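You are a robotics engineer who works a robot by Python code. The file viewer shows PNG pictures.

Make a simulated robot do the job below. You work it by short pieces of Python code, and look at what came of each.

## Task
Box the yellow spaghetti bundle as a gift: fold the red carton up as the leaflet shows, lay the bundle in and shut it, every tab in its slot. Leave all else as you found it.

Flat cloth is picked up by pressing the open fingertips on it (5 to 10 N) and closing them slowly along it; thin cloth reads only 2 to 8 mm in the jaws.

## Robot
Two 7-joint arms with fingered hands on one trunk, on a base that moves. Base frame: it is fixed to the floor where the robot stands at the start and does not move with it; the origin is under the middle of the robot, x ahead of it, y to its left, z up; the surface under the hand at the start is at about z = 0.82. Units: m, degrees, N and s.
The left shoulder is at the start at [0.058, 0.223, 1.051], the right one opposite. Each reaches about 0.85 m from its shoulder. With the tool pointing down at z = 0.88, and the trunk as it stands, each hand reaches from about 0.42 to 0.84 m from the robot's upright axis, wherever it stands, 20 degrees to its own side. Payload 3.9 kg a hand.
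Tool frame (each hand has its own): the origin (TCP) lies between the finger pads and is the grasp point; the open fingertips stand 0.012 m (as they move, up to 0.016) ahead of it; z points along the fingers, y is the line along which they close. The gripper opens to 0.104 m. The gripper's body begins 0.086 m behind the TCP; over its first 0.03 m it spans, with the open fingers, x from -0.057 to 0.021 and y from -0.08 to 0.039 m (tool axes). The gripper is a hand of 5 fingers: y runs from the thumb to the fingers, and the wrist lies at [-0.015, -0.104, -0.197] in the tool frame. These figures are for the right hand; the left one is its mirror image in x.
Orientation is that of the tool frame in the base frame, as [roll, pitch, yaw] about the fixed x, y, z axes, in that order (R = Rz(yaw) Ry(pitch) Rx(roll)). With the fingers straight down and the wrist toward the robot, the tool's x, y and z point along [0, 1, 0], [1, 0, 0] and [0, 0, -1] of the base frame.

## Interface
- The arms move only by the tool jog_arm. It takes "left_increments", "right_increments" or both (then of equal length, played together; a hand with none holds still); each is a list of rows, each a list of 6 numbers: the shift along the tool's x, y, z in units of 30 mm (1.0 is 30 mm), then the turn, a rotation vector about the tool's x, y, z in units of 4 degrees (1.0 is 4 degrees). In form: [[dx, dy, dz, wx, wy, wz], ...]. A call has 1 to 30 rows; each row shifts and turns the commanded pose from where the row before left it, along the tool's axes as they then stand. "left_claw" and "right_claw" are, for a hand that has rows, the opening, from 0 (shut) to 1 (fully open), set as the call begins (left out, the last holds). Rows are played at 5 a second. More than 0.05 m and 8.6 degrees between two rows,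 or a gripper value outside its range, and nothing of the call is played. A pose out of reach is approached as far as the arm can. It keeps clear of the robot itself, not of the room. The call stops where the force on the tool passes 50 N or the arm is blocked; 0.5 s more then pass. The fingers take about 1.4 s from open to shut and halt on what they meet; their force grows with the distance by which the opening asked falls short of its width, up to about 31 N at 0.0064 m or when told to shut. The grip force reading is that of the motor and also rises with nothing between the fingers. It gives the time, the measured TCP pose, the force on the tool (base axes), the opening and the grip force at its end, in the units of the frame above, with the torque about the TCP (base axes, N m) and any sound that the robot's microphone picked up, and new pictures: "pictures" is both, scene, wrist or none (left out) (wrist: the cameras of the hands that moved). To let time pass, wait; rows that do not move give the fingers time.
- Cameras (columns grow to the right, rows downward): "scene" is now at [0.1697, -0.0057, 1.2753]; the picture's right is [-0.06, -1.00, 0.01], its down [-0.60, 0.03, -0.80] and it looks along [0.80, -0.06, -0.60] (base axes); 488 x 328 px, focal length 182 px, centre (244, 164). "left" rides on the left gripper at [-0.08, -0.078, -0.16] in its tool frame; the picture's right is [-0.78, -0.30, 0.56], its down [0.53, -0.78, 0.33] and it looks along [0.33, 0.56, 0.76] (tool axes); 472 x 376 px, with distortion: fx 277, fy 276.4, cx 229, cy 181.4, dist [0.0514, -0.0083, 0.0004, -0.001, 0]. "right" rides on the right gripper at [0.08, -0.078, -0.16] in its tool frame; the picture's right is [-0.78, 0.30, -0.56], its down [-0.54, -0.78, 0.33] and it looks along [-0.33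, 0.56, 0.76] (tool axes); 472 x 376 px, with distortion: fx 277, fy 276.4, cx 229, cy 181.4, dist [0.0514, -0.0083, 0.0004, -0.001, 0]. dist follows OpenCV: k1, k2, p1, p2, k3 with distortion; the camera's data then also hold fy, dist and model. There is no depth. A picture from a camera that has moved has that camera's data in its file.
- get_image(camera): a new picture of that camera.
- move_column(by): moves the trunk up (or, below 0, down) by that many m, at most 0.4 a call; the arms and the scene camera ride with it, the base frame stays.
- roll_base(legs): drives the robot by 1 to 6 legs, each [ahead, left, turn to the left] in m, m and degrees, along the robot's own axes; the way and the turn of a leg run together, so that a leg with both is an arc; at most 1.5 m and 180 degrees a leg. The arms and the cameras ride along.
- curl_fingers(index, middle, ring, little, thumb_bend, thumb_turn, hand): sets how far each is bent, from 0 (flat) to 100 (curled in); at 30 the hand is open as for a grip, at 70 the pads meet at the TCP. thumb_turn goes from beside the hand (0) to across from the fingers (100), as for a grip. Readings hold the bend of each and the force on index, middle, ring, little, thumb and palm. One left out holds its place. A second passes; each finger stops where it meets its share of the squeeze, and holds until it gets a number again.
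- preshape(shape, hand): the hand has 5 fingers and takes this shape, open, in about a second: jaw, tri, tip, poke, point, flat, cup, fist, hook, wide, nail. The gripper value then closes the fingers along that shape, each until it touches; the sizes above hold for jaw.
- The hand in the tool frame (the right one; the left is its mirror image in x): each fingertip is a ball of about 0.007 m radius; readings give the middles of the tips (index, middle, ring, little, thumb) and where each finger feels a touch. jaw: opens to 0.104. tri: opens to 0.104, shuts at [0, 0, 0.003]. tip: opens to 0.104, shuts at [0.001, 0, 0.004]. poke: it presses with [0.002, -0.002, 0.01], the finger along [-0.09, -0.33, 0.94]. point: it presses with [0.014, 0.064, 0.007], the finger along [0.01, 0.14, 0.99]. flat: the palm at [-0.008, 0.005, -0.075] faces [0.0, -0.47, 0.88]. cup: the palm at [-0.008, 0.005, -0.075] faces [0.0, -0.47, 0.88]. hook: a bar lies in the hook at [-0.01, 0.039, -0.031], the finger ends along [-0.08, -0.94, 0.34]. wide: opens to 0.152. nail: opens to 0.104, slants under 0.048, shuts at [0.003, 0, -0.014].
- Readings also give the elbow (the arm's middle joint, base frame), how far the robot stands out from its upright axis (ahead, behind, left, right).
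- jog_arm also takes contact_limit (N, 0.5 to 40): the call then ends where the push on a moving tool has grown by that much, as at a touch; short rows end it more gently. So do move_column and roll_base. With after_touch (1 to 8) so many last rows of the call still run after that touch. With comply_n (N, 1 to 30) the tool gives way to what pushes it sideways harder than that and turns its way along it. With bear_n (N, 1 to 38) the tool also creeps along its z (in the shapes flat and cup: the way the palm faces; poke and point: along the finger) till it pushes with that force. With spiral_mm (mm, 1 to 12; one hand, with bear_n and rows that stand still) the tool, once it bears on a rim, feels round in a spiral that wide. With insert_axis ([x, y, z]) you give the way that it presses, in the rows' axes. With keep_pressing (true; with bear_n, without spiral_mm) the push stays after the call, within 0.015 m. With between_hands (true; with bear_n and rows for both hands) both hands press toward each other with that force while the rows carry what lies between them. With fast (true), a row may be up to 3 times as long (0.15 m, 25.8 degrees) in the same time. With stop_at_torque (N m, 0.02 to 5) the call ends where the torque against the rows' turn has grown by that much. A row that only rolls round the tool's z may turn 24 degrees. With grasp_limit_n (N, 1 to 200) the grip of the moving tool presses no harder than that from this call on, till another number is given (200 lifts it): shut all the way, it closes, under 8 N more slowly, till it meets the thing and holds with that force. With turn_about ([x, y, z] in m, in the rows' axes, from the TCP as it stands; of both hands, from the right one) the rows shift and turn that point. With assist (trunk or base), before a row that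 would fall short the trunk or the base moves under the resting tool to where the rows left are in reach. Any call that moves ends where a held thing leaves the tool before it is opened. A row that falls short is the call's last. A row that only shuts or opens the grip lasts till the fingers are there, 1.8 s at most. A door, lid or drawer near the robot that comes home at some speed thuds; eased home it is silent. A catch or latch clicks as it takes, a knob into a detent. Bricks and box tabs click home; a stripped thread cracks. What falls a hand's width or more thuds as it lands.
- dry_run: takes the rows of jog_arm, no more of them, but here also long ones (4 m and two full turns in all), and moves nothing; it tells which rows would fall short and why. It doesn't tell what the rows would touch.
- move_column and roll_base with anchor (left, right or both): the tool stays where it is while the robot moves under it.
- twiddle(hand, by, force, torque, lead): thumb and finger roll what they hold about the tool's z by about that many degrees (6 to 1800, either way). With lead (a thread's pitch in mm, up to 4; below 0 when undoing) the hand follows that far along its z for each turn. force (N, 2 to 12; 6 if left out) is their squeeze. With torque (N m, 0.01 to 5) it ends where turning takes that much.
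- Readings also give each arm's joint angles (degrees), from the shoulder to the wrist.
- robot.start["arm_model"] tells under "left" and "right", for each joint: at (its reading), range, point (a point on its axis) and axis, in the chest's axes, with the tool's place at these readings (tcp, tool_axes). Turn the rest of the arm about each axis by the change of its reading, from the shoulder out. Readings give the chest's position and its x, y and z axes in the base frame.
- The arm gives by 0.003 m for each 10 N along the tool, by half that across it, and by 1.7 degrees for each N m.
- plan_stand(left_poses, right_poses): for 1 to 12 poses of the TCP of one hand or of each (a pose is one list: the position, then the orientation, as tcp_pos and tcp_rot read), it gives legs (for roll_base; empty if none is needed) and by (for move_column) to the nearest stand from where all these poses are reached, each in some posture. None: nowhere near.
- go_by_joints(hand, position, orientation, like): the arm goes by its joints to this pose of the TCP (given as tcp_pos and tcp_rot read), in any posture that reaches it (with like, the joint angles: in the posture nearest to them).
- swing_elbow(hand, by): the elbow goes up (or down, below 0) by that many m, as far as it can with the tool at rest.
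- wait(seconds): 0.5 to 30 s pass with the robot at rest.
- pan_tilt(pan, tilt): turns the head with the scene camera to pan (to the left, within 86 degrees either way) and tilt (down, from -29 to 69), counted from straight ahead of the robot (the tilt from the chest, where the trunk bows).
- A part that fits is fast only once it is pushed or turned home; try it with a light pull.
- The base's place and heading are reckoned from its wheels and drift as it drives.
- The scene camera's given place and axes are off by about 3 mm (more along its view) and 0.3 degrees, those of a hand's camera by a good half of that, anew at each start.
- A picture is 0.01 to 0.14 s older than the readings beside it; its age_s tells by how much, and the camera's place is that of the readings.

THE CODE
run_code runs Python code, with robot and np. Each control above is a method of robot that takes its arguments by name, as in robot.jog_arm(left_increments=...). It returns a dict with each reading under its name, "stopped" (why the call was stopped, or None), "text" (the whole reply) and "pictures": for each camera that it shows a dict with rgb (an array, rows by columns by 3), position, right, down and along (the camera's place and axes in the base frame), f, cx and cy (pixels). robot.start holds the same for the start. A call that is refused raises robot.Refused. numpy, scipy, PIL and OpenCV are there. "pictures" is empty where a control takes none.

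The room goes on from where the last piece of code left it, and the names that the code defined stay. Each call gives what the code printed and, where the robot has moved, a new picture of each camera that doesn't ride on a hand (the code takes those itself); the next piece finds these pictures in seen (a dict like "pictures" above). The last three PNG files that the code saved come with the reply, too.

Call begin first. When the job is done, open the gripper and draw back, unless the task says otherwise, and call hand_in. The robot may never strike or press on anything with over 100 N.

Request:
begin()

```text
The code runs in /workdir/runs/start0.
t: 0.0
left_tcp_pos: [0.4155, 0.2191, 0.9593]
left_tcp_rot: [-179.9, -0.1, 90.0]
left_force: [-0.1, 0.5, -0.5]
left_torque: [-0.01, -0.01, 0.01]
left_finger_gap: 0.1035
left_gripper_force: 0.1
left_shape: jaw
left_bend: [30.0, 30.0, 30.0, 30.0, 30.0, 97.0]
left_finger forces: [0.0, 0.0, 0.0, 0.0, 0.0, 0.0]
left_fingertips: [[-0.0058, 0.0583, 0.0033], [0.0115, 0.0587, 0.004], [0.0285, 0.0602, 0.0001], [0.0436, 0.0568, -0.0188], [-0.0001, -0.0588, 0.0019]]
left_joint angles: [73.7, 50.1, -32.2, 136.0, 65.1, -115.2, 60.7]
left_elbow: [0.2589, 0.4677, 0.9731]
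right_tcp_pos: [0.4013, -0.1733, 0.9768]
right_tcp_rot: [-179.9, 0.1, 90.0]
right_force: [0.2, -0.3, -0.5]
right_torque: [-0.02, -0.02, -0.02]
right_finger_gap: 0.1034
right_gripper_force: 0.0
right_shape: jaw
right_bend: [30.0, 30.0, 30.0, 30.0, 30.0, 97.0]
right_finger forces: [0.0, 0.0, 0.0, 0.1, 0.0, 0.0]
right_fingertips: [[0.0061, 0.0578, 0.0034], [-0.0109, 0.0592, 0.0045], [-0.0283, 0.0586, 0.0002], [-0.0429, 0.0566, -0.0193], [0.0, -0.059, 0.0029]]
right_joint angles: [100.3, 51.8, -59.8, 136.8, 75.1, -105.7, 77.2]
right_elbow: [0.2724, -0.4701, 1.0642]
trunk travel left (down, up): [-0.175, 0.216]
robot x, y, heading: [-0.0008, 0.0011, 0.1]
stands out: [0.491, 0.424, 0.543, 0.543]
chest position: [0.0193, 0.0002, 1.0562]
chest axes: [[0.9858, 0.0, -0.1679], [0.0, 1.0, -0.0001], [0.1679, 0.0001, 0.9858]]
head pan, tilt: [-3.7, 27.5]
at 0 s; pictures: scene
```

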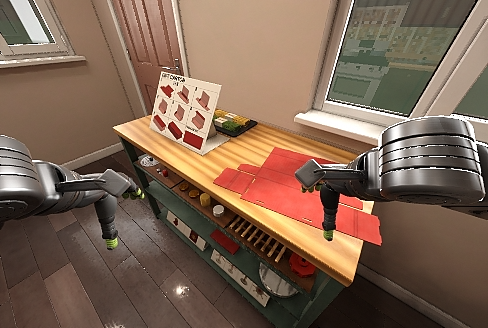

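```python
from PIL import Image
import cv2, json, time
print(robot.start.keys())
print(robot.start['arm_model'])
def save(p,name,scale=2):
    im=Image.fromarray(np.asarray(p['rgb']).astype(np.uint8))
    im=im.resize((int(im.width*scale),int(im.height*scale)),Image.LANCZOS)
    im.save(name)
for c in ['scene','left','right']:
    r=robot.get_image(camera=c)
    p=r['pictures'][c]
    print({k:v for k,v in p.items() if k!='rgb'})
    save(p,c+'.png',2.5)
print(r['text'])
```

```text
dict_keys(['stopped', 'text', 't', 'left_tcp_pos', 'left_tcp_rot', 'left_force', 'left_torque', 'left_finger_gap', 'left_gripper_force', 'left_shape', 'left_bend', 'left_finger forces', 'left_fingertips', 'left_joint angles', 'left_elbow', 'right_tcp_pos', 'right_tcp_rot', 'right_force', 'right_torque', 'right_finger_gap', 'right_gripper_force', 'right_shape', 'right_bend', 'right_finger forces', 'right_fingertips', 'right_joint angles', 'right_elbow', 'trunk travel left (down, up)', 'robot x, y, heading', 'stands out', 'chest position', 'chest axes', 'head pan, tilt', 'pictures', 'arm_model'])
{'left': {'at': [73.69, 50.1, -32.2, 136.01, 65.07, -115.19, 60.73], 'range': [[-66.0, 170.0], [-23.0, 147.0], [-147.0, 147.0], [2.0, 144.0], [-164.0, 164.0], [-115.0, 115.0], [-172.0, 172.0]], 'point': [[0.0384, 0.1534, 0.0005], [0.0384, 0.2229, 0.0005], [0.099, 0.2983, -0.0171], [0.2528, 0.4674, -0.0443], [0.2698, 0.3968, 0.0227], [0.2685, 0.2345, 0.1489], [0.3085, 0.2345, 0.1112]], 'axis': [[0.0, -1.0, -0.0001], [0.2795, -0.0001, 0.9602], [-0.6158, -0.7672, 0.1792], [0.4744, -0.5427, -0.6932], [0.0062, 0.7894, -0.6138], [-0.5983, -0.4889, -0.6348], [-0.7276, -0.0001, 0.686]], 'slides': [False, False, False, False, False, False, False], 'tcp': [0.4046, 0.2195, -0.028], 'tool_axes': [[-0.0001, 1.0, 0.0001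], [0.9857, 0.0001, 0.1683], [0.1683, 0.0001, -0.9857]]}, 'right': {'at': [100.29, 51.8, -59.81, 136.84, 75.06, -105.67, 77.18], 'range': [[-66.0, 170.0], [-23.0, 147.0], [-147.0, 147.0], [2.0, 144.0], [-164.0, 164.0], [-115.0, 115.0], [-172.0, 172.0]], 'point': [[0.0384, -0.1537, 0.0004], [0.0384, -0.2232, 0.0004], [0.0982, -0.3004, 0.0113], [0.2493, -0.4699, 0.0492], [0.2613, -0.382, 0.0927], [0.2513, -0.189, 0.1628], [0.2913, -0.189, 0.1251]], 'axis': [[0.0, -1.0, -0.0001], [0.18, 0.0001, -0.9837], [0.6083, -0.7859, 0.1112], [-0.5443, -0.3111, 0.7791], [-0.0486, 0.9388, 0.3409], [0.6688, -0.223, 0.7093], [0.7274, -0.0008, -0.6862]], 'slides': [False, False, False, False, False, False, False], 'tcp': [0.3875, -0.1741, -0.0141], 'tool_axes': [[0.0013, 1.0, 0.0003], [0.9858, -0.0013, 0.168], [0.168, 0.0, -0.9858]]}}
{'position': array([ 0.1697, -0.0057,  1.2753]), 'right': array([-0.0628, -0.998 ,  0.0108]), 'down': array([-0.6032,  0.0293, -0.797 ]), 'along': array([ 0.7951, -0.0566, -0.6038]), 'f': 181.9, 'cx': 244.0, 'cy': 164.0, 'age_s': 0.044}
{'position': array([0.3384, 0.1387, 1.12  ]), 'right': array([-0.2976, -0.776 , -0.5561]), 'down': array([-0.7772,  0.5351, -0.3309]), 'along': array([ 0.5545,  0.3338, -0.7623]), 'f': 277.0, 'cx': 229.0, 'cy': 181.4, 'fy': 276.4, 'dist': array([ 0.0514, -0.0083,  0.0004, -0.001 ,  0.    ]), 'model': 'radial', 'age_s': 0.024}
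{'position': array([ 0.3235, -0.0944,  1.1372]), 'right': array([ 0.2954, -0.7761,  0.5571]), 'down': array([-0.7782, -0.5338, -0.331 ]), 'along': array([ 0.5542, -0.3357, -0.7616]), 'f': 277.0, 'cx': 229.0, 'cy': 181.4, 'fy': 276.4, 'dist': array([ 0.0514, -0.0083,  0.0004, -0.001 ,  0.    ]), 'model': 'radial', 'age_s': 0.043}
taken
at 0 s; pictures: scene.png, left.png, right.png
```

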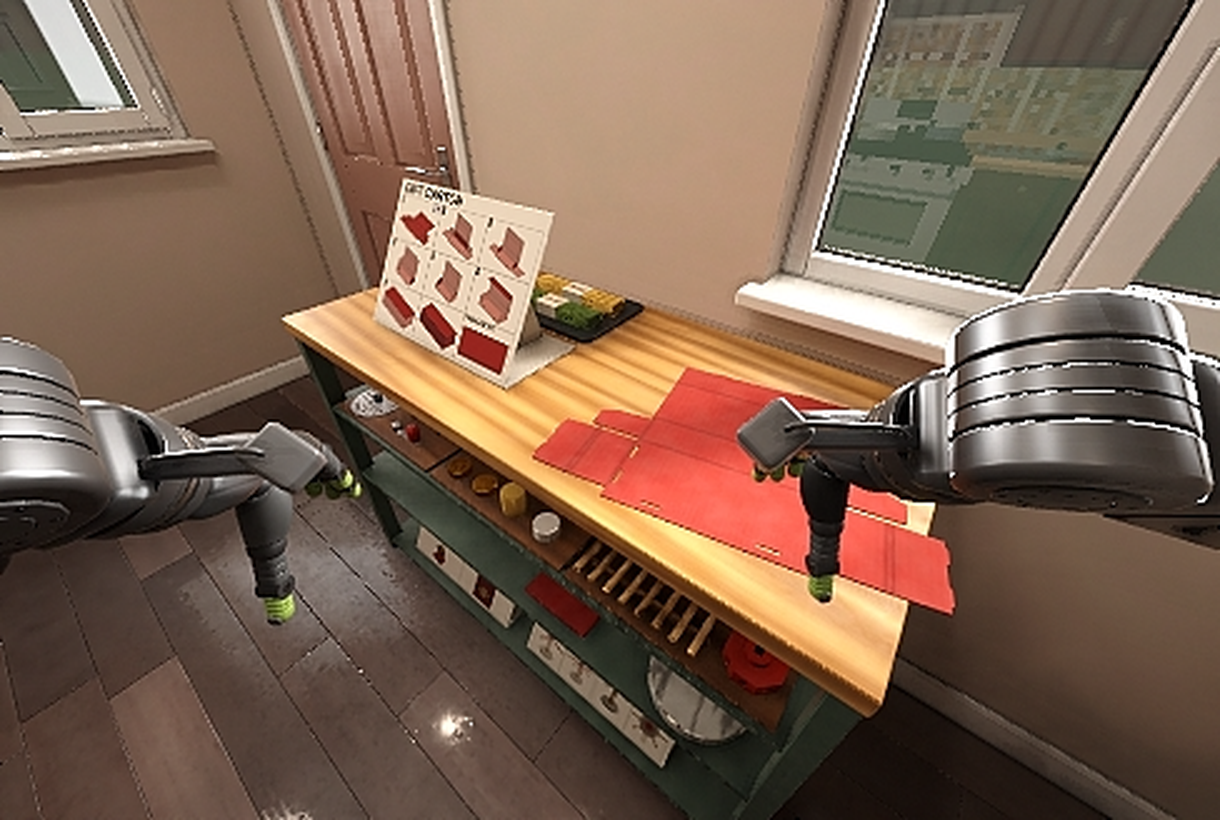

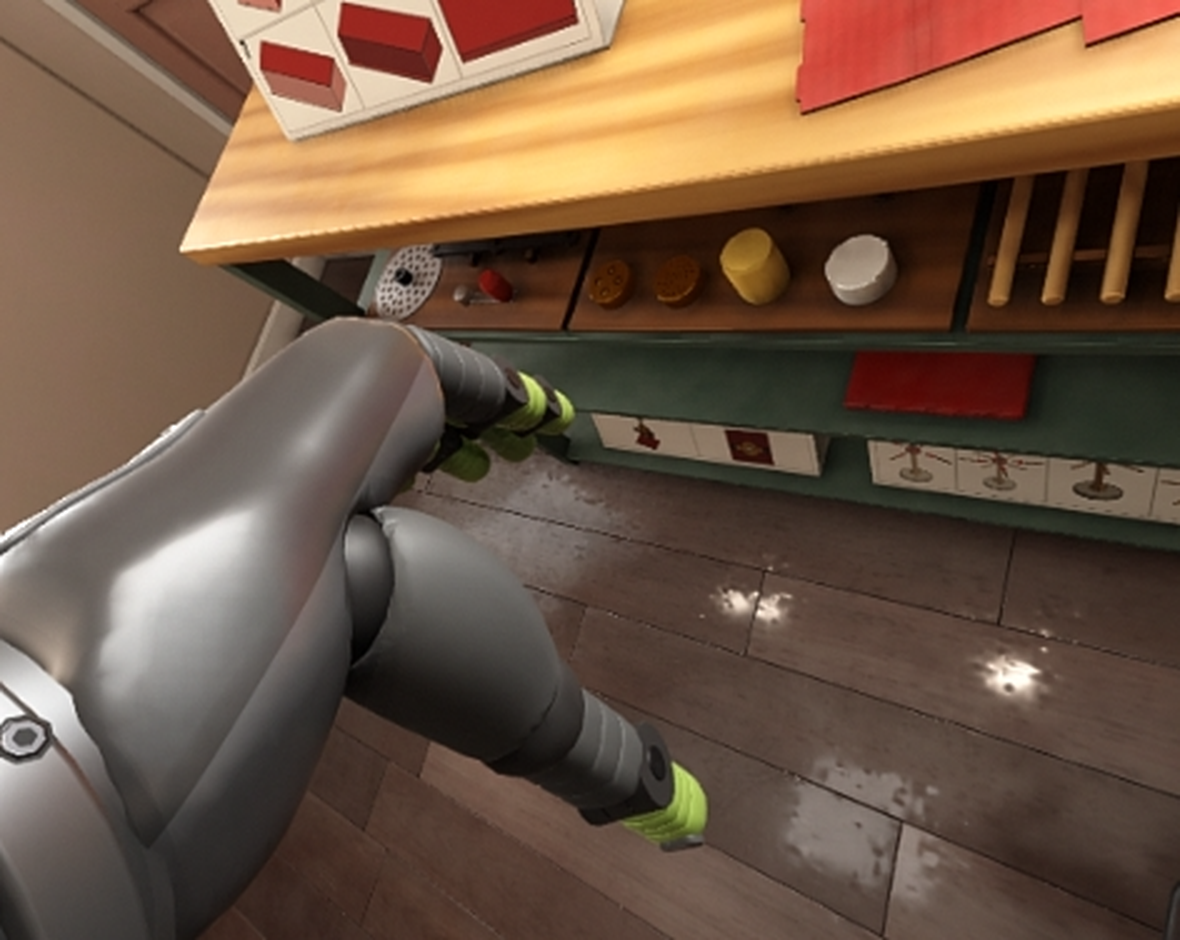

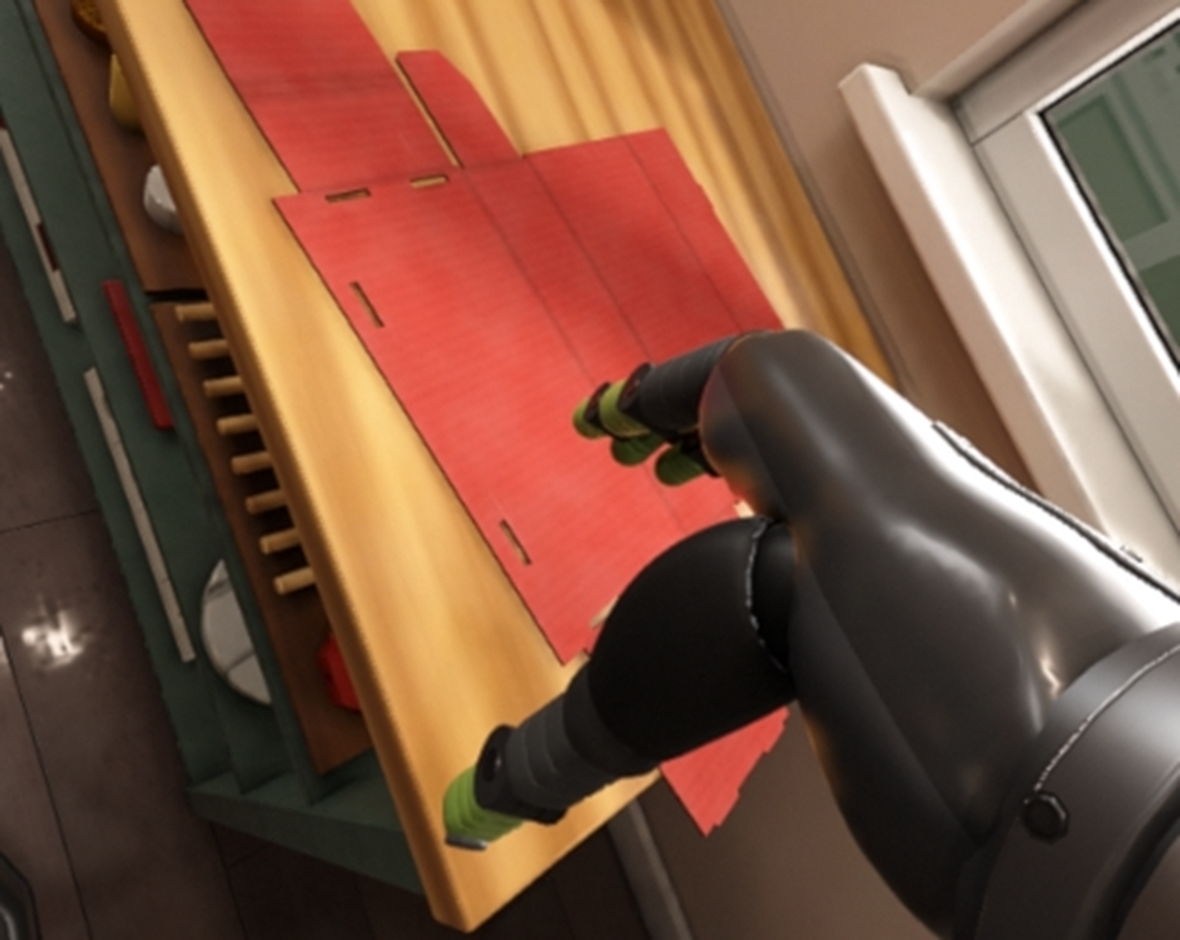

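```python
from scipy.spatial.transform import Rotation as Rot
np.set_printoptions(precision=4,suppress=True,linewidth=160)
def camK(p):
    K=np.array([[p['f'],0,p['cx']],[0,p.get('fy',p['f']),p['cy']],[0,0,1.]])
    d=np.array(p.get('dist',np.zeros(5)),float)
    return K,d
def camR(p): return np.array([p['right'],p['down'],p['along']],float)
def proj(p,P):
    P=np.atleast_2d(np.asarray(P,float))
    X=(P-np.asarray(p['position']))@camR(p).T
    K,d=camK(p)
    z=np.where(X[:,2]>1e-4,X[:,2],np.nan)
    x=X[:,0]/z;y=X[:,1]/z
    r2=x*x+y*y
    k=1+d[0]*r2+d[1]*r2*r2+d[4]*r2**3
    k=np.where(r2>3,np.nan,k) if abs(d[0])>0 else k
    xd=x*k+2*d[2]*x*y+d[3]*(r2+2*x*x)
    yd=y*k+d[2]*(r2+2*y*y)+2*d[3]*x*y
    return np.stack([K[0,0]*xd+K[0,2],K[1,1]*yd+K[1,2]],1)
def ray(p,u,v):
    K,d=camK(p)
    x,y=cv2.undistortPoints(np.array([[[u,v]]],float),K,d)[0,0]
    D=camR(p).T@np.array([x,y,1.]);return D/np.linalg.norm(D)
def back(p,u,v,z):
    D=ray(p,u,v);o=np.asarray(p['position'],float)
    return o+D*(z-o[2])/D[2]
def tri(obs):
    A=np.zeros((3,3));b=np.zeros(3)
    for p,u,v in obs:
        D=ray(p,u,v);M=np.eye(3)-np.outer(D,D);A+=M;b+=M@np.asarray(p['position'])
    X=np.linalg.solve(A,b)
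    return X,[ (proj(p,X)[0]-[u,v]).round(1).tolist() for p,u,v in obs]
def ortho(p,o,ex,ey,w,h,res=0.001):
    # picture: columns along ex, rows along ey, from origin o
    W=int(w/res);H=int(h/res)
    U,V=np.meshgrid(np.arange(W)*res,np.arange(H)*res)
    P=np.asarray(o)+U.reshape(-1,1)*np.asarray(ex)+V.reshape(-1,1)*np.asarray(ey)
    uv=np.nan_to_num(proj(p,P),nan=-100).astype(np.float32)
    return cv2.remap(np.asarray(p['rgb']).astype(np.uint8),uv[:,0].reshape(H,W),uv[:,1].reshape(H,W),cv2.INTER_CUBIC)
def pic(c): return robot.get_image(camera=c)['pictures'][c]
S0=pic('scene');L0=pic('left');R0=pic('right')
for n,(u,v) in dict(tabFL=(283,319),tabFR=(878,708),tabBR=(935,505),cFL=(601,494),cBL=(688,367),cL1=(534,457),cL2=(568,419),cR1=(952,613),cR2=(947,541),leafL=(375,318),leafR=(505,388),tray=(590,342),tray2=(643,306)).items():
    print(n,back(S0,u/2.5,v/2.5,0.82))
print(tri([(S0,601/2.5,494/2.5),(R0,274/2.5,199/2.5),(L0,1086/2.5,46/2.5)]))
print(tri([(S0,534/2.5,457/2.5),(L0,801/2.5,114/2.5)]))
print(tri([(S0,952/2.5,613/2.5),(R0,706/2.5,836/2.5)]))
im=ortho(S0,[1.3,0.7,0.82],[0,-1,0],[-1,0,0],1.4,1.1,0.0012)
Image.fromarray(im).save('o.png')
```

```text
tabFL [1.1375 0.6541 0.82  ]
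tabFR [ 0.3172 -0.2601  0.82  ]
tabBR [ 0.5424 -0.4617  0.82  ]
cFL [ 0.5848 -0.0248  0.82  ]
cBL [ 0.8972 -0.205   0.82  ]
cL1 [0.6616 0.0692 0.82  ]
cL2 [0.7485 0.0208 0.82  ]
cR1 [ 0.3987 -0.3857  0.82  ]
cR2 [ 0.4868 -0.4402  0.82  ]
leafL [1.1345 0.4547 0.82  ]
leafR [0.8424 0.1326 0.82  ]
tray [ 1.0032 -0.0217  0.82  ]
tray2 [ 1.1744 -0.1526  0.82  ]
(array([ 0.5835, -0.0255,  0.8181]), [[0.3, 0.7], [-0.1, -1.1], [-0.7, -1.0]])
(array([0.6633, 0.0697, 0.8166]), [[0.0, 0.3], [-0.5, -0.8]])
(array([ 0.3904, -0.372 ,  0.8369]), [[0.1, -0.1], [-0.3, 0.0]])
at 0 s; pictures: o.png
```

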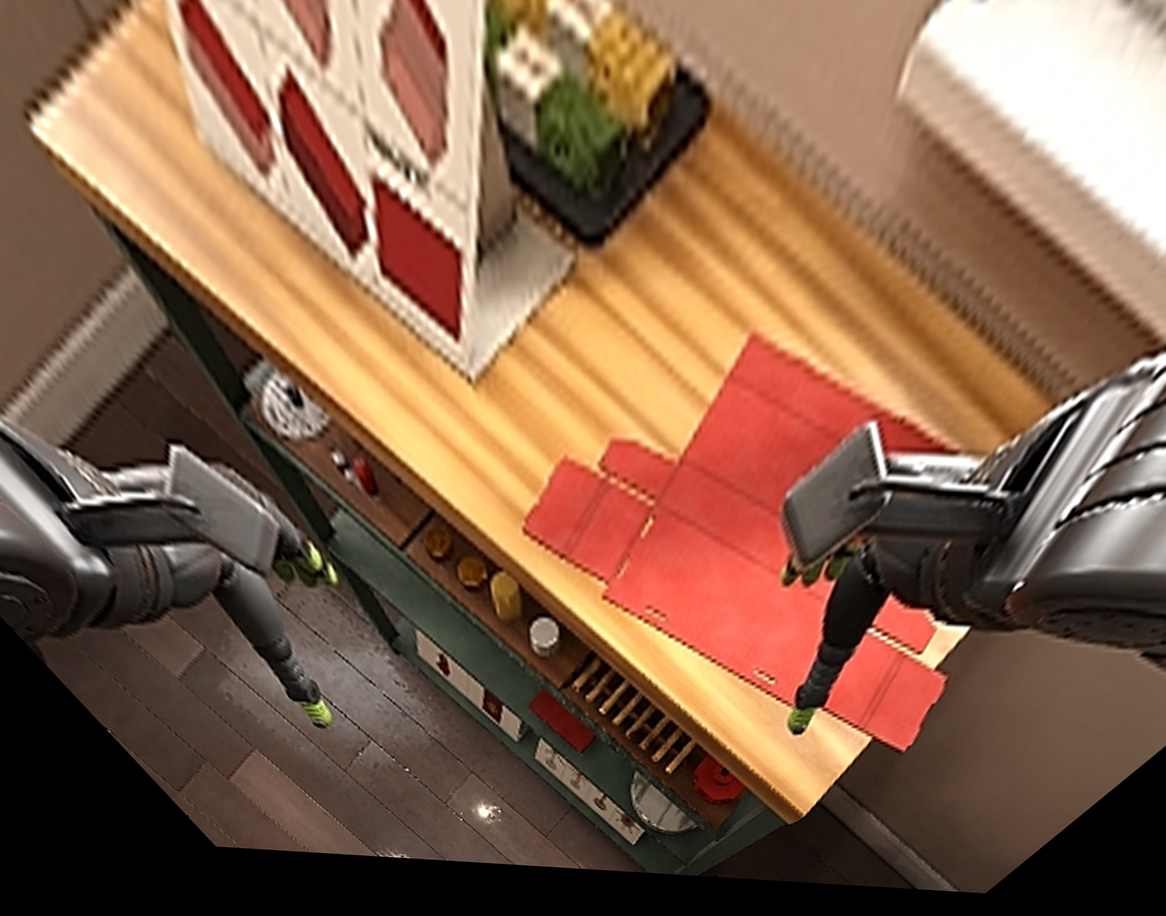

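```python
ST={'r':robot.start}
def upd(r):
    if 'left_tcp_pos' in r and 'right_tcp_pos' in r: ST['r']=r
    else:
        d=dict(ST['r']);d.update(r);ST['r']=d
    return r
def rpy2R(a): return Rot.from_euler('xyz',a,degrees=True).as_matrix()
def R2rpy(R): return Rot.from_matrix(R).as_euler('xyz',degrees=True)
def pose(h):
    r=ST['r'];return np.array(r[h+'_tcp_pos'],float),rpy2R(r[h+'_tcp_rot'])
def rows_between(p0,R0,p1,R1,n):
    rv=Rot.from_matrix(R0.T@R1).as_rotvec()
    rows=[]
    for i in range(n):
        Ri=R0@Rot.from_rotvec(rv*i/n).as_matrix()
        rows.append(list(Ri.T@((p1-p0)/n)/0.03)+list(np.degrees(rv/n)/4))
    return [[float(x) for x in r] for r in rows]
def nrows(p0,R0,p1,R1,step,ang):
    a=np.degrees(np.linalg.norm(Rot.from_matrix(R0.T@R1).as_rotvec()))
    return max(1,int(np.ceil(np.linalg.norm(p1-p0)/step-1e-9)),int(np.ceil(a/ang-1e-9)))
def path_rows(h,wps,step=0.025,ang=6,start=None):
    p0,R0=pose(h) if start is None else start
    rows=[]
    for p1,R1 in wps:
        p1=p0 if p1 is None else np.asarray(p1,float);R1=R0 if R1 is None else R1
        rows+=rows_between(p0,R0,p1,R1,nrows(p0,R0,p1,R1,step,ang));p0,R0=p1,R1
    return rows
def brief(r,h):
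    return f"{h} t={r['t']} pos={r[h+'_tcp_pos']} rot={r[h+'_tcp_rot']} F={r[h+'_force']} gap={r[h+'_finger_gap']} ff={r[h+'_finger forces']} stop={r['stopped']}"
def dry(h,wps,start=None):
    rows=path_rows(h,wps,0.1,25,start)
    return robot.dry_run(**{h+'_increments':rows})['text']
CT={'left':np.array([[-0.78,-0.30,0.56],[0.53,-0.78,0.33],[0.33,0.56,0.76]]),'right':np.array([[-0.78,0.30,-0.56],[-0.54,-0.78,0.33],[-0.33,0.56,0.76]])}
CP={'left':np.array([-0.08,-0.078,-0.16]),'right':np.array([0.08,-0.078,-0.16])}
for h,p in (('left',L0),('right',R0)):
    CT[h]=camR(p)@pose(h)[1]
    U_,_,V_=np.linalg.svd(CT[h]);CT[h]=U_@V_
print(CT)
def campose(h,c,target,roll=0):
    c=np.asarray(c,float);d=np.asarray(target)-c;d/=np.linalg.norm(d)
    r=np.cross(d,[0,0,1.]);r/=np.linalg.norm(r);dn=np.cross(d,r)
    a=np.radians(roll);r,dn=r*np.cos(a)+dn*np.sin(a),dn*np.cos(a)-r*np.sin(a)
    R=np.array([r,dn,d]).T@CT[h]
    return c-R@CP[h],R
for roll in (-60,-30,0,30,60):
    p,R=campose('left',[0.70,0.48,1.10],[0.98,0.27,0.85],roll)
    print(roll,p,R2rpy(R),'wrist',p+R@[0.015,-0.104,-0.197]);print(dry('left',[(p,R)]))
```

```text
{'left': array([[-0.777 , -0.2966,  0.5553],
       [ 0.5346, -0.7766,  0.3332],
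       [ 0.3324,  0.5558,  0.762 ]]), 'right': array([[-0.7771,  0.2944, -0.5563],
       [-0.5332, -0.7776,  0.3333],
       [-0.3344,  0.5556,  0.7613]])}
-60 [0.7986 0.3654 0.9765] [-130.898    73.3919  158.2372] wrist [0.6398 0.5158 1.0215]
left hand would fall short: row 5 (row 5: the arm is stretched; short by 0.023 m and 5.0 degrees; the last pose is in reach with the trunk moved by -0.05 m; with assist the robot looks for a place from which the rows are in reach)
left fingertips at the last pose, as now bent (base frame): [[0.853, 0.382, 0.971], [0.85, 0.383, 0.955], [0.845, 0.389, 0.939], [0.832, 0.408, 0.929], [0.744, 0.344, 0.991]]
-30 [0.7989 0.3798 0.9649] [167.0841  62.3863  82.0834] wrist [0.6765 0.5548 1.0298]
left hand would fall short: row 5 (row 5: the arm is stretched; short by 0.067 m and 10.0 degrees; no clear posture reaches the last pose from here; it does with the base 0.1 m ahead and 0.0 to the left and the trunk moved by -0.15; with assist the robot looks for a place from which the rows are in reach)
left fingertips at the last pose, as now bent (base frame): [[0.855, 0.379, 0.977], [0.857, 0.386, 0.962], [0.859, 0.397, 0.949], [0.855, 0.421, 0.944], [0.739, 0.375, 0.96]]
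0 [0.8063 0.3959 0.9596] [156.604   38.9212  56.0926] wrist [0.7175 0.5752 1.0587]
left hand would fall short: row 4, 5 (row 4: the arm is stretched; short by 0.009 m and 1.0 degrees; no clear posture reaches the last pose from here; it does with the base 0.2 m ahead and 0.0 to the left; with assist the robot looks for a place from which the rows are in reach)
left fingertips at the last pose, as now bent (base frame): [[0.855, 0.373, 0.981], [0.863, 0.383, 0.97], [0.871, 0.396, 0.963], [0.875, 0.42, 0.966], [0.752, 0.413, 0.942]]
30 [0.8186 0.4094 0.962 ] [159.1077  14.7052  39.5433] wrist [0.7519 0.5715 1.1004]
left hand would fall short: row 4, 5 (row 4: the arm is stretched; short by 0.027 m and 3.0 degrees; no clear posture reaches the last pose from here; it does with the base 0.141 m ahead and 0.141 to the left and the trunk moved by -0.15; with assist the robot looks for a place from which the rows are in reach)
left fingertips at the last pose, as now bent (base frame): [[0.852, 0.367, 0.983], [0.865, 0.376, 0.978], [0.878, 0.387, 0.978], [0.887, 0.407, 0.99], [0.778, 0.448, 0.942]]
60 [0.8326 0.4168 0.9715] [168.2371  -7.8628  22.3955] wrist [0.7705 0.5448 1.1436]
left hand would fall short: row 4, 5 (row 4: the arm is stretched; short by 0.033 m and 5.0 degrees; no clear posture reaches the last pose from here; it does with the base 0.3 m ahead and 0.0 to the left; with assist the robot looks for a place from which the rows are in reach)
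left fingertips at the last pose, as now bent (base frame): [[0.847, 0.361, 0.982], [0.863, 0.367, 0.983], [0.878, 0.373, 0.99], [0.887, 0.384, 1.01], [0.811, 0.471, 0.96]]
at 0 s; pictures: scene
```

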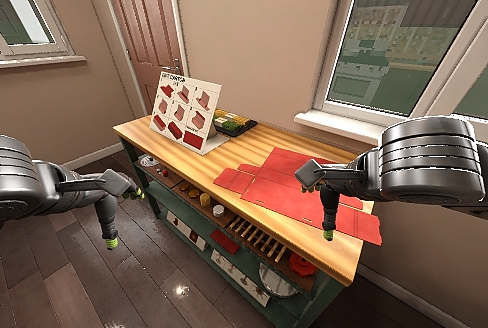

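```python
ims=[]
for pan,tilt in ((60,40),(0,69),(-60,40),(85,65)):
    r=upd(robot.pan_tilt(pan=pan,tilt=tilt));ims.append(np.asarray(r['pictures']['scene']['rgb']))
Image.fromarray(np.vstack([np.hstack(ims[:2]),np.hstack(ims[2:])]).astype(np.uint8)).resize((1464,984),Image.LANCZOS).save('m.png')
r=upd(robot.pan_tilt(pan=0,tilt=35))
print(r['text'])
```

```text
t: 9.8
left_tcp_pos: [0.4155, 0.2193, 0.9592]
left_tcp_rot: [-179.9, -0.1, 90.0]
left_force: [-0.8, 0.1, 0.0]
left_torque: [0.0, 0.03, -0.02]
left_finger_gap: 0.1035
left_gripper_force: 0.0
left_shape: jaw
left_bend: [30.0, 30.0, 30.0, 30.0, 30.0, 97.0]
left_finger forces: [0.0, 0.0, 0.0, 0.0, 0.0, 0.1]
left_fingertips: [[-0.0058, 0.0583, 0.0033], [0.0115, 0.0587, 0.004], [0.0285, 0.0602, 0.0001], [0.0436, 0.0568, -0.0188], [-0.0001, -0.0588, 0.0019]]
left_joint angles: [73.7, 50.1, -32.2, 136.0, 65.1, -115.2, 60.7]
left_elbow: [0.2616, 0.4717, 0.9706]
right_tcp_pos: [0.4013, -0.1731, 0.9768]
right_tcp_rot: [-179.9, 0.1, 90.0]
right_force: [-0.1, 0.1, -0.1]
right_torque: [0.0, -0.03, 0.02]
right_finger_gap: 0.1034
right_gripper_force: 0.1
right_shape: jaw
right_bend: [30.0, 30.0, 30.0, 30.0, 30.0, 97.0]
right_finger forces: [0.0, 0.1, 0.0, 0.0, 0.2, 0.1]
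right_fingertips: [[0.0061, 0.0578, 0.0034], [-0.0109, 0.0592, 0.0045], [-0.0283, 0.0586, 0.0002], [-0.0429, 0.0566, -0.0193], [0.0, -0.059, 0.0029]]
right_joint angles: [100.3, 51.7, -59.8, 136.8, 75.1, -105.7, 77.2]
right_elbow: [0.2724, -0.4701, 1.0642]
trunk travel left (down, up): [-0.175, 0.216]
robot x, y, heading: [-0.0008, 0.0011, 0.1]
stands out: [0.491, 0.424, 0.543, 0.543]
chest position: [0.0193, 0.0002, 1.0562]
chest axes: [[0.9858, 0.0, -0.1679], [0.0, 1.0, -0.0001], [0.1679, 0.0001, 0.9858]]
head pan, tilt: [0.0, 34.9]
at 10 s; pictures: scene, m.png
```

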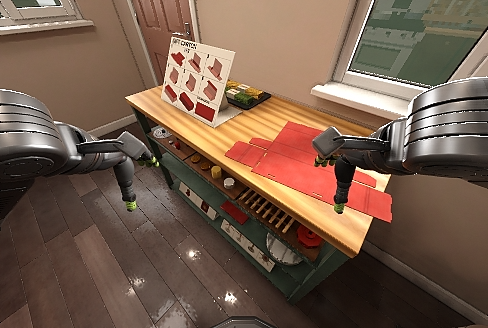

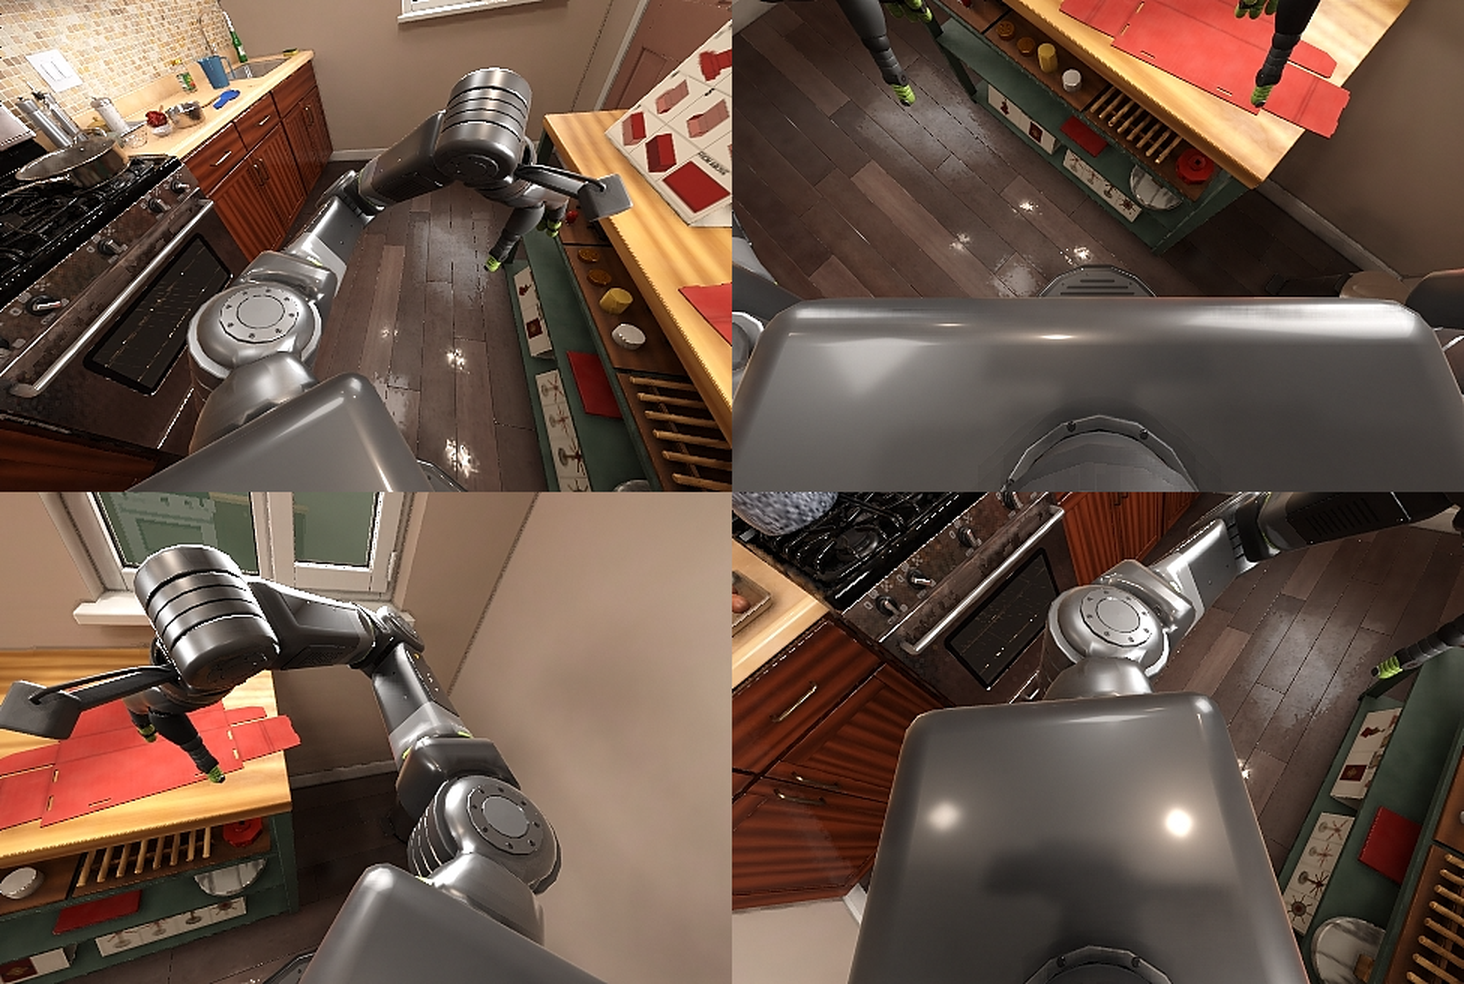

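```python
T0=np.array([0.317,-0.260,0]);hd=np.radians(-41.9)
TX=np.array([np.cos(hd),np.sin(hd),0]);TY=np.array([-np.sin(hd),np.cos(hd),0]);EZ=np.array([0,0,1.])
def toT(P): P=np.asarray(P)-T0;return np.array([P@TX,P@TY,P[2]])
def frT(x,y,z): return T0+x*TX+y*TY+z*EZ
Pa=upd(robot.pan_tilt(pan=60,tilt=40))['pictures']['scene']
Pb=upd(robot.pan_tilt(pan=85,tilt=40))['pictures']['scene']
Pc=upd(robot.pan_tilt(pan=-60,tilt=40))['pictures']['scene']
save(Pa,'a.png',2);save(Pb,'b.png',2);save(Pc,'c.png',2)
r=upd(robot.pan_tilt(pan=0,tilt=35))
print(toT(back(Pa,332/1.5,158/1.5,0)),toT(back(Pa,283/1.5,243/1.5,0)),toT(back(Pa,313/1.5,54/1.5,0.9)),toT(back(Pa,185/1.5,157/1.5,0.9)))
print(toT(back(Pc,394/1.5,(780-492)/1.5,0)))
```

```text
[-1.4132  2.5575  0.    ] [-1.4197  1.3297  0.    ] [-1.3082  2.4432  0.9   ] [-1.2447  0.8706  0.9   ]
[ 0.5322 -0.6211  0.    ]
at 17 s; pictures: scene, a.png, b.png, c.png
```

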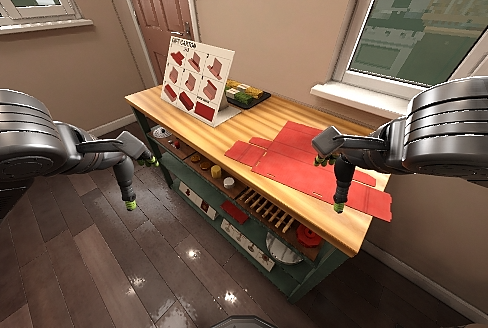

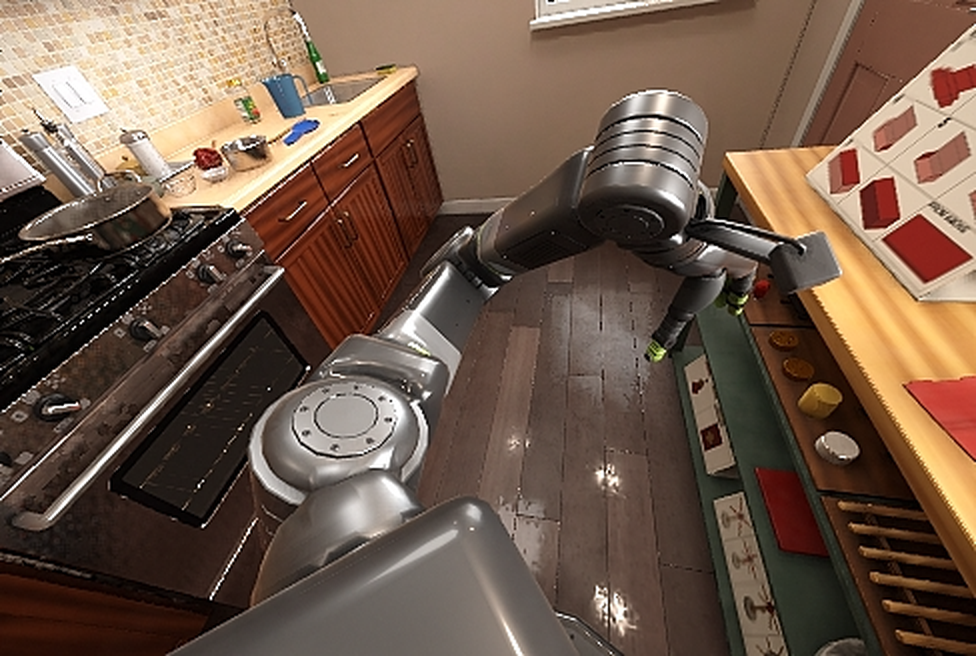

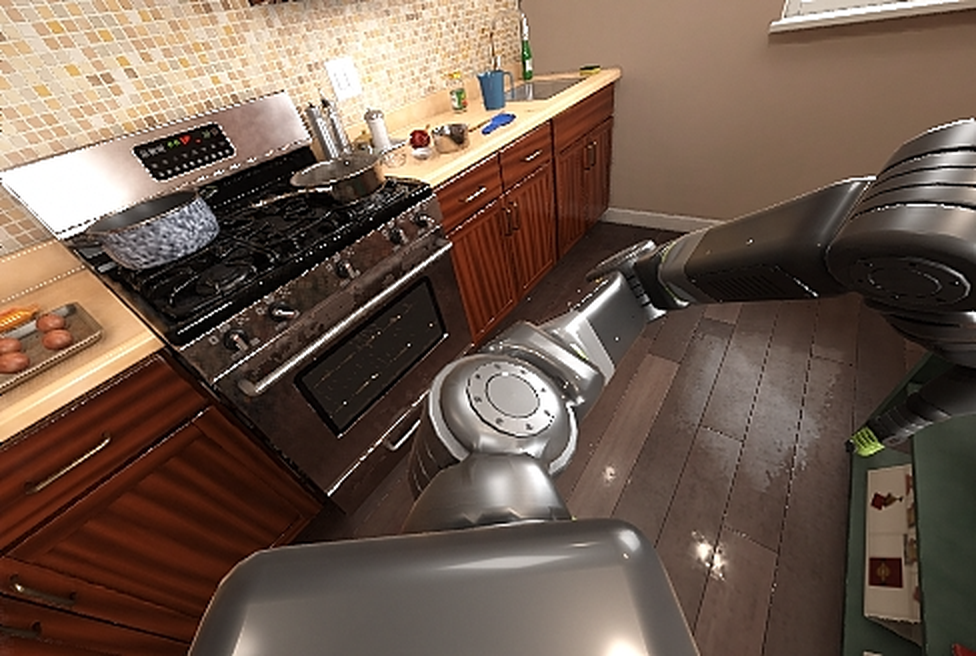

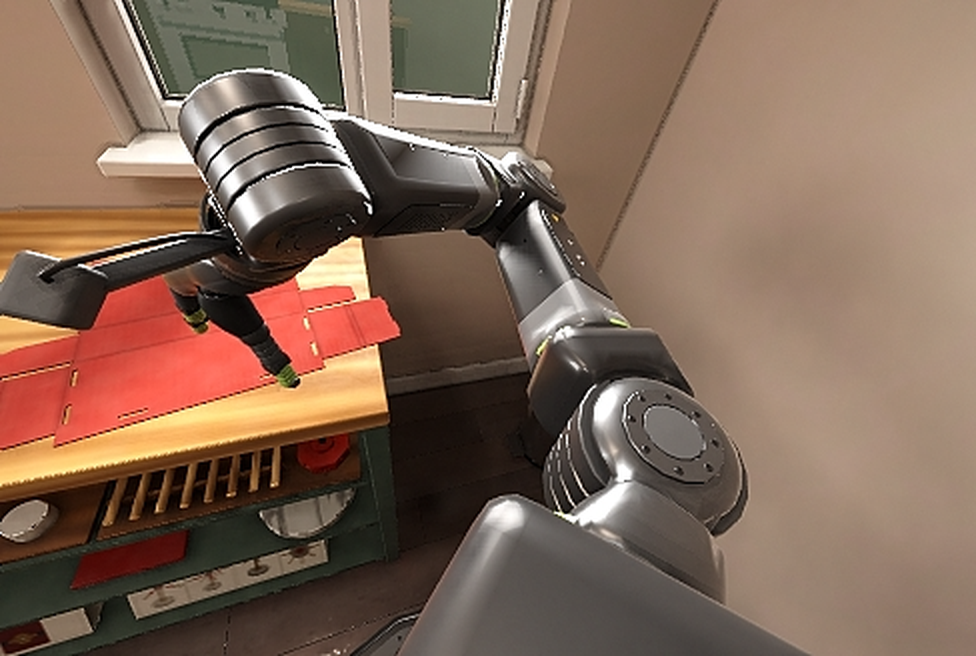

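```python
def base(): 
    return np.array(ST['r']['robot x, y, heading'],float)
def leg_to(x,y,head):
    b=base();a=np.radians(b[2]);d=np.array([x-b[0],y-b[1]])
    return [float(d[0]*np.cos(a)+d[1]*np.sin(a)),float(-d[0]*np.sin(a)+d[1]*np.cos(a)),0.0],float(head-b[2])
t=frT(-0.53,0.62,0)
l,turn=leg_to(t[0],t[1],-41.9)
r=upd(robot.roll_base(legs=[l,[0,0,turn]]))
print(r['text'])
r=upd(robot.pan_tilt(pan=10,tilt=25))
S1=r['pictures']['scene'];save(S1,'s.png',3)
```

```text
t: 22.8
left_tcp_pos: [0.7997, 0.4463, 0.9591]
left_tcp_rot: [-179.9, -0.1, 49.3]
left_force: [-0.4, 0.0, -0.8]
left_torque: [0.0, -0.01, 0.0]
left_finger_gap: 0.1035
left_gripper_force: 0.0
left_shape: jaw
left_bend: [30.0, 30.0, 30.0, 30.0, 30.0, 97.0]
left_finger forces: [0.1, 0.0, 0.1, 0.1, 0.0, 0.1]
left_fingertips: [[-0.0058, 0.0583, 0.0033], [0.0115, 0.0587, 0.004], [0.0285, 0.0602, 0.0001], [0.0436, 0.0568, -0.0188], [-0.0001, -0.0588, 0.0019]]
left_joint angles: [73.7, 50.1, -32.2, 136.0, 65.1, -115.2, 60.7]
left_elbow: [0.8471, 0.7327, 0.9704]
right_tcp_pos: [0.5337, 0.1572, 0.9761]
right_tcp_rot: [-179.9, 0.0, 49.2]
right_force: [-0.2, -0.1, 0.4]
right_torque: [0.02, 0.02, -0.02]
right_finger_gap: 0.1034
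right_gripper_force: 0.0
right_shape: jaw
right_bend: [30.0, 30.0, 30.0, 30.0, 30.0, 97.0]
right_finger forces: [0.1, 0.0, 0.0, 0.1, 0.0, 0.1]
right_fingertips: [[0.0061, 0.0578, 0.0034], [-0.0109, 0.0592, 0.0045], [-0.0283, 0.0586, 0.0002], [-0.0429, 0.0566, -0.0193], [0.0, -0.059, 0.0029]]
right_joint angles: [100.3, 51.8, -59.8, 136.8, 75.1, -105.7, 77.2]
right_elbow: [0.242, 0.0159, 1.0642]
trunk travel left (down, up): [-0.175, 0.216]
robot x, y, heading: [0.3429, 0.5491, -40.6]
stands out: [0.491, 0.424, 0.543, 0.543]
chest position: [0.3584, 0.538, 1.0561]
chest axes: [[0.7472, -0.643, -0.1679], [0.6522, 0.758, -0.0003], [0.1275, -0.1093, 0.9858]]
head pan, tilt: [-0.1, 35.0]
at 24 s; pictures: scene, s.png
```

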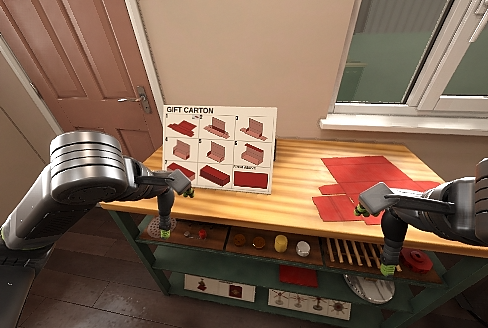

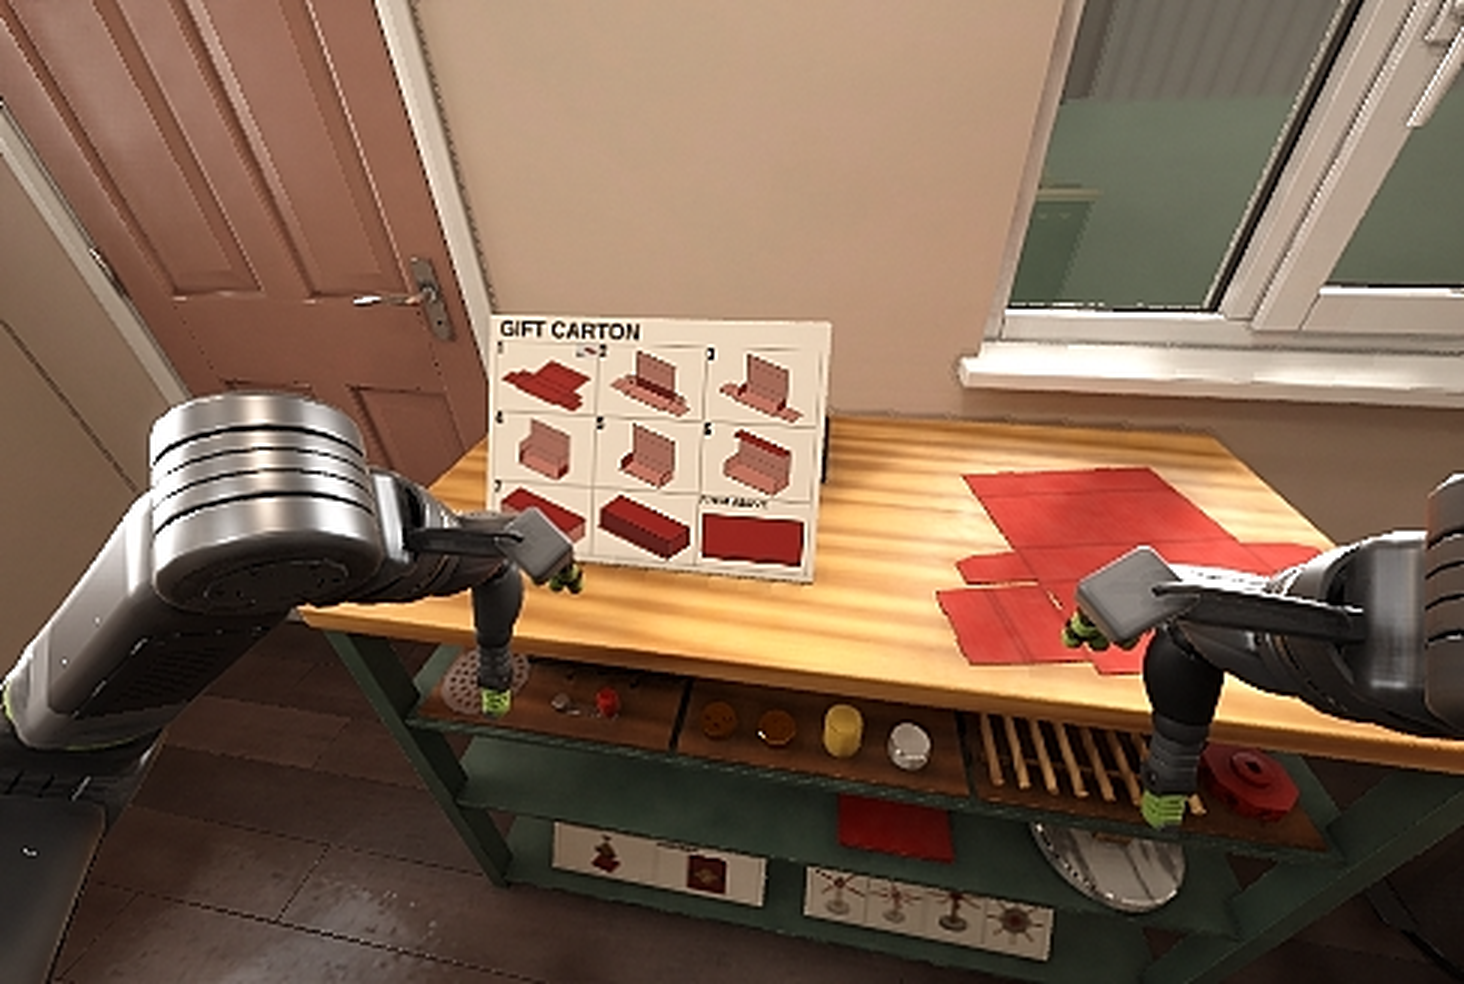

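```python
for n,a,b in (('TL',(404,180),(491,315)),('TR',(555,213),(832,323)),('BR',(505,388),(812,583))):
    X,e=tri([(S0,a[0]/2.5,a[1]/2.5),(S1,b[0]/3,b[1]/3)]);print(n,X,toT(X),e)
for n,b in dict(FL=(299,611),BR=(1213,436),BM=(835,418),cBL=(962,476),cBR=(1150,467)).items(): print(n,toT(back(S1,b[0]/3,b[1]/3,0.82)))
for roll in (-40,-20,0,20):
    p,R=campose('left',frT(-0.14,0.90,1.10),frT(0.15,0.93,0.90),roll)
    print(roll,toT(p),R2rpy(R),'wrist',toT(p+R@[0.015,-0.104,-0.197]));print(dry('left',[(p,R)]))
```

```text
TL [1.2555 0.3605 1.0776] [0.2842 1.0886 1.0776] [[-0.0, -0.0], [0.0, 0.0]]
TR [0.9693 0.033  1.0797] [0.2898 0.6537 1.0797] [[-0.0, 0.1], [0.0, -0.1]]
BR [0.8522 0.1345 0.8135] [0.1349 0.6511 0.8135] [[0.0, -0.0], [-0.0, 0.0]]
FL [-0.015   1.2342  0.82  ]
BR [0.5833 0.023  0.82  ]
BM [0.5649 0.6413 0.82  ]
cBL [0.3965 0.4443 0.82  ]
cBR [0.4644 0.1622 0.82  ]
-40 [0.006  0.8894 0.9709] [176.8668  69.6527  97.6641] wrist [-0.2086  0.9217  1.0233]
every row is in reach
left fingertips at the last pose, as now bent (base frame): [[0.974, 0.404, 0.978], [0.974, 0.409, 0.962], [0.974, 0.419, 0.948], [0.967, 0.441, 0.94], [0.858, 0.385, 0.971]]
-20 [0.0009 0.899  0.965 ] [159.0647  55.2302  70.3379] wrist [-0.2031  0.9552  1.0364]
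every row is in reach
left fingertips at the last pose, as now bent (base frame): [[0.974, 0.401, 0.982], [0.979, 0.409, 0.968], [0.983, 0.422, 0.956], [0.981, 0.446, 0.953], [0.861, 0.409, 0.954]]
0 [-0.0022  0.9107  0.9622] [155.2067  38.9691  56.0903] wrist [-0.191   0.9818  1.0579]
every row is in reach
left fingertips at the last pose, as now bent (base frame): [[0.974, 0.397, 0.985], [0.982, 0.407, 0.974], [0.99, 0.42, 0.966], [0.993, 0.444, 0.969], [0.871, 0.435, 0.943]]
20 [-0.003   0.923   0.9629] [156.3144  22.5309  45.2703] wrist [-0.1739  0.9985  1.0852]
every row is in reach
left fingertips at the last pose, as now bent (base frame): [[0.972, 0.393, 0.986], [0.984, 0.403, 0.979], [0.995, 0.415, 0.976], [1.002, 0.437, 0.986], [0.887, 0.46, 0.941]]
at 24 s; pictures: scene
```

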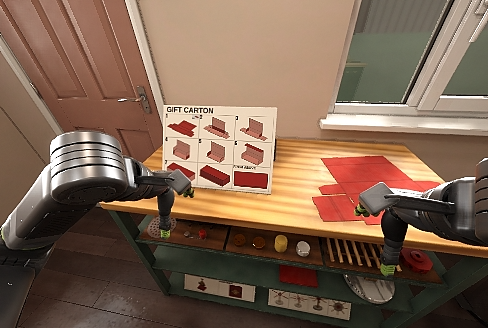

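```python
def move(h,wps,step=0.025,ang=6,claw=None,quiet=False,**kw):
    rows=path_rows(h,wps,step,ang)
    r=None
    for i in range(0,len(rows),30):
        a={h+'_increments':rows[i:i+30]}
        if claw is not None: a[h+'_claw']=claw
        r=upd(robot.jog_arm(**a,**kw))
        if r['stopped']: break
    if not quiet: print(brief(r,h))
    return r
upd(robot.preshape(shape='fist',hand='left'))
p,R=campose('left',frT(-0.05,0.92,1.09),frT(0.18,0.94,0.90),0)
print(dry('left',[(p,R)]))
r=move('left',[(p,R)])
print(r['text'][:300])
L1=pic('left');save(L1,'l.png',3)
LO=frT(0.288,1.10,1.082);LE=frT(0.135,0,0.815)-frT(0.288,0,1.082);LE/=np.linalg.norm(LE)
Image.fromarray(ortho(L1,LO,-TY,LE,0.46,0.32,0.0003)).save('o.png')
```

```text
every row is in reach
left fingertips at the last pose, as now bent (base frame): [[0.987, 0.414, 0.985], [0.991, 0.424, 0.974], [0.995, 0.438, 0.966], [1.001, 0.45, 0.963], [1.004, 0.372, 0.976]]
left t=28.7 pos=[0.993, 0.3794, 0.9429] rot=[161.7, 38.6, 59.3] F=[-0.3, 0.3, -0.4] gap=0.0001 ff=[0.0, 0.0, 0.0, 0.0, 0.0, 0.0] stop=None
t: 28.7
left_tcp_pos: [0.993, 0.3794, 0.9429]
left_tcp_rot: [161.7, 38.6, 59.3]
left_force: [-0.3, 0.3, -0.4]
left_torque: [0.01, 0.0, 0.0]
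left_finger_gap: 0.0001
left_gripper_force: 0.1
left_shape: fist
left_bend: [100.0, 100.0, 100.0, 100.0, 86.0, 85.0]
left_finger forces: [0.0, 0.0, 0.0, 0.0, 0.
at 29 s; pictures: scene, l.png, o.png
```

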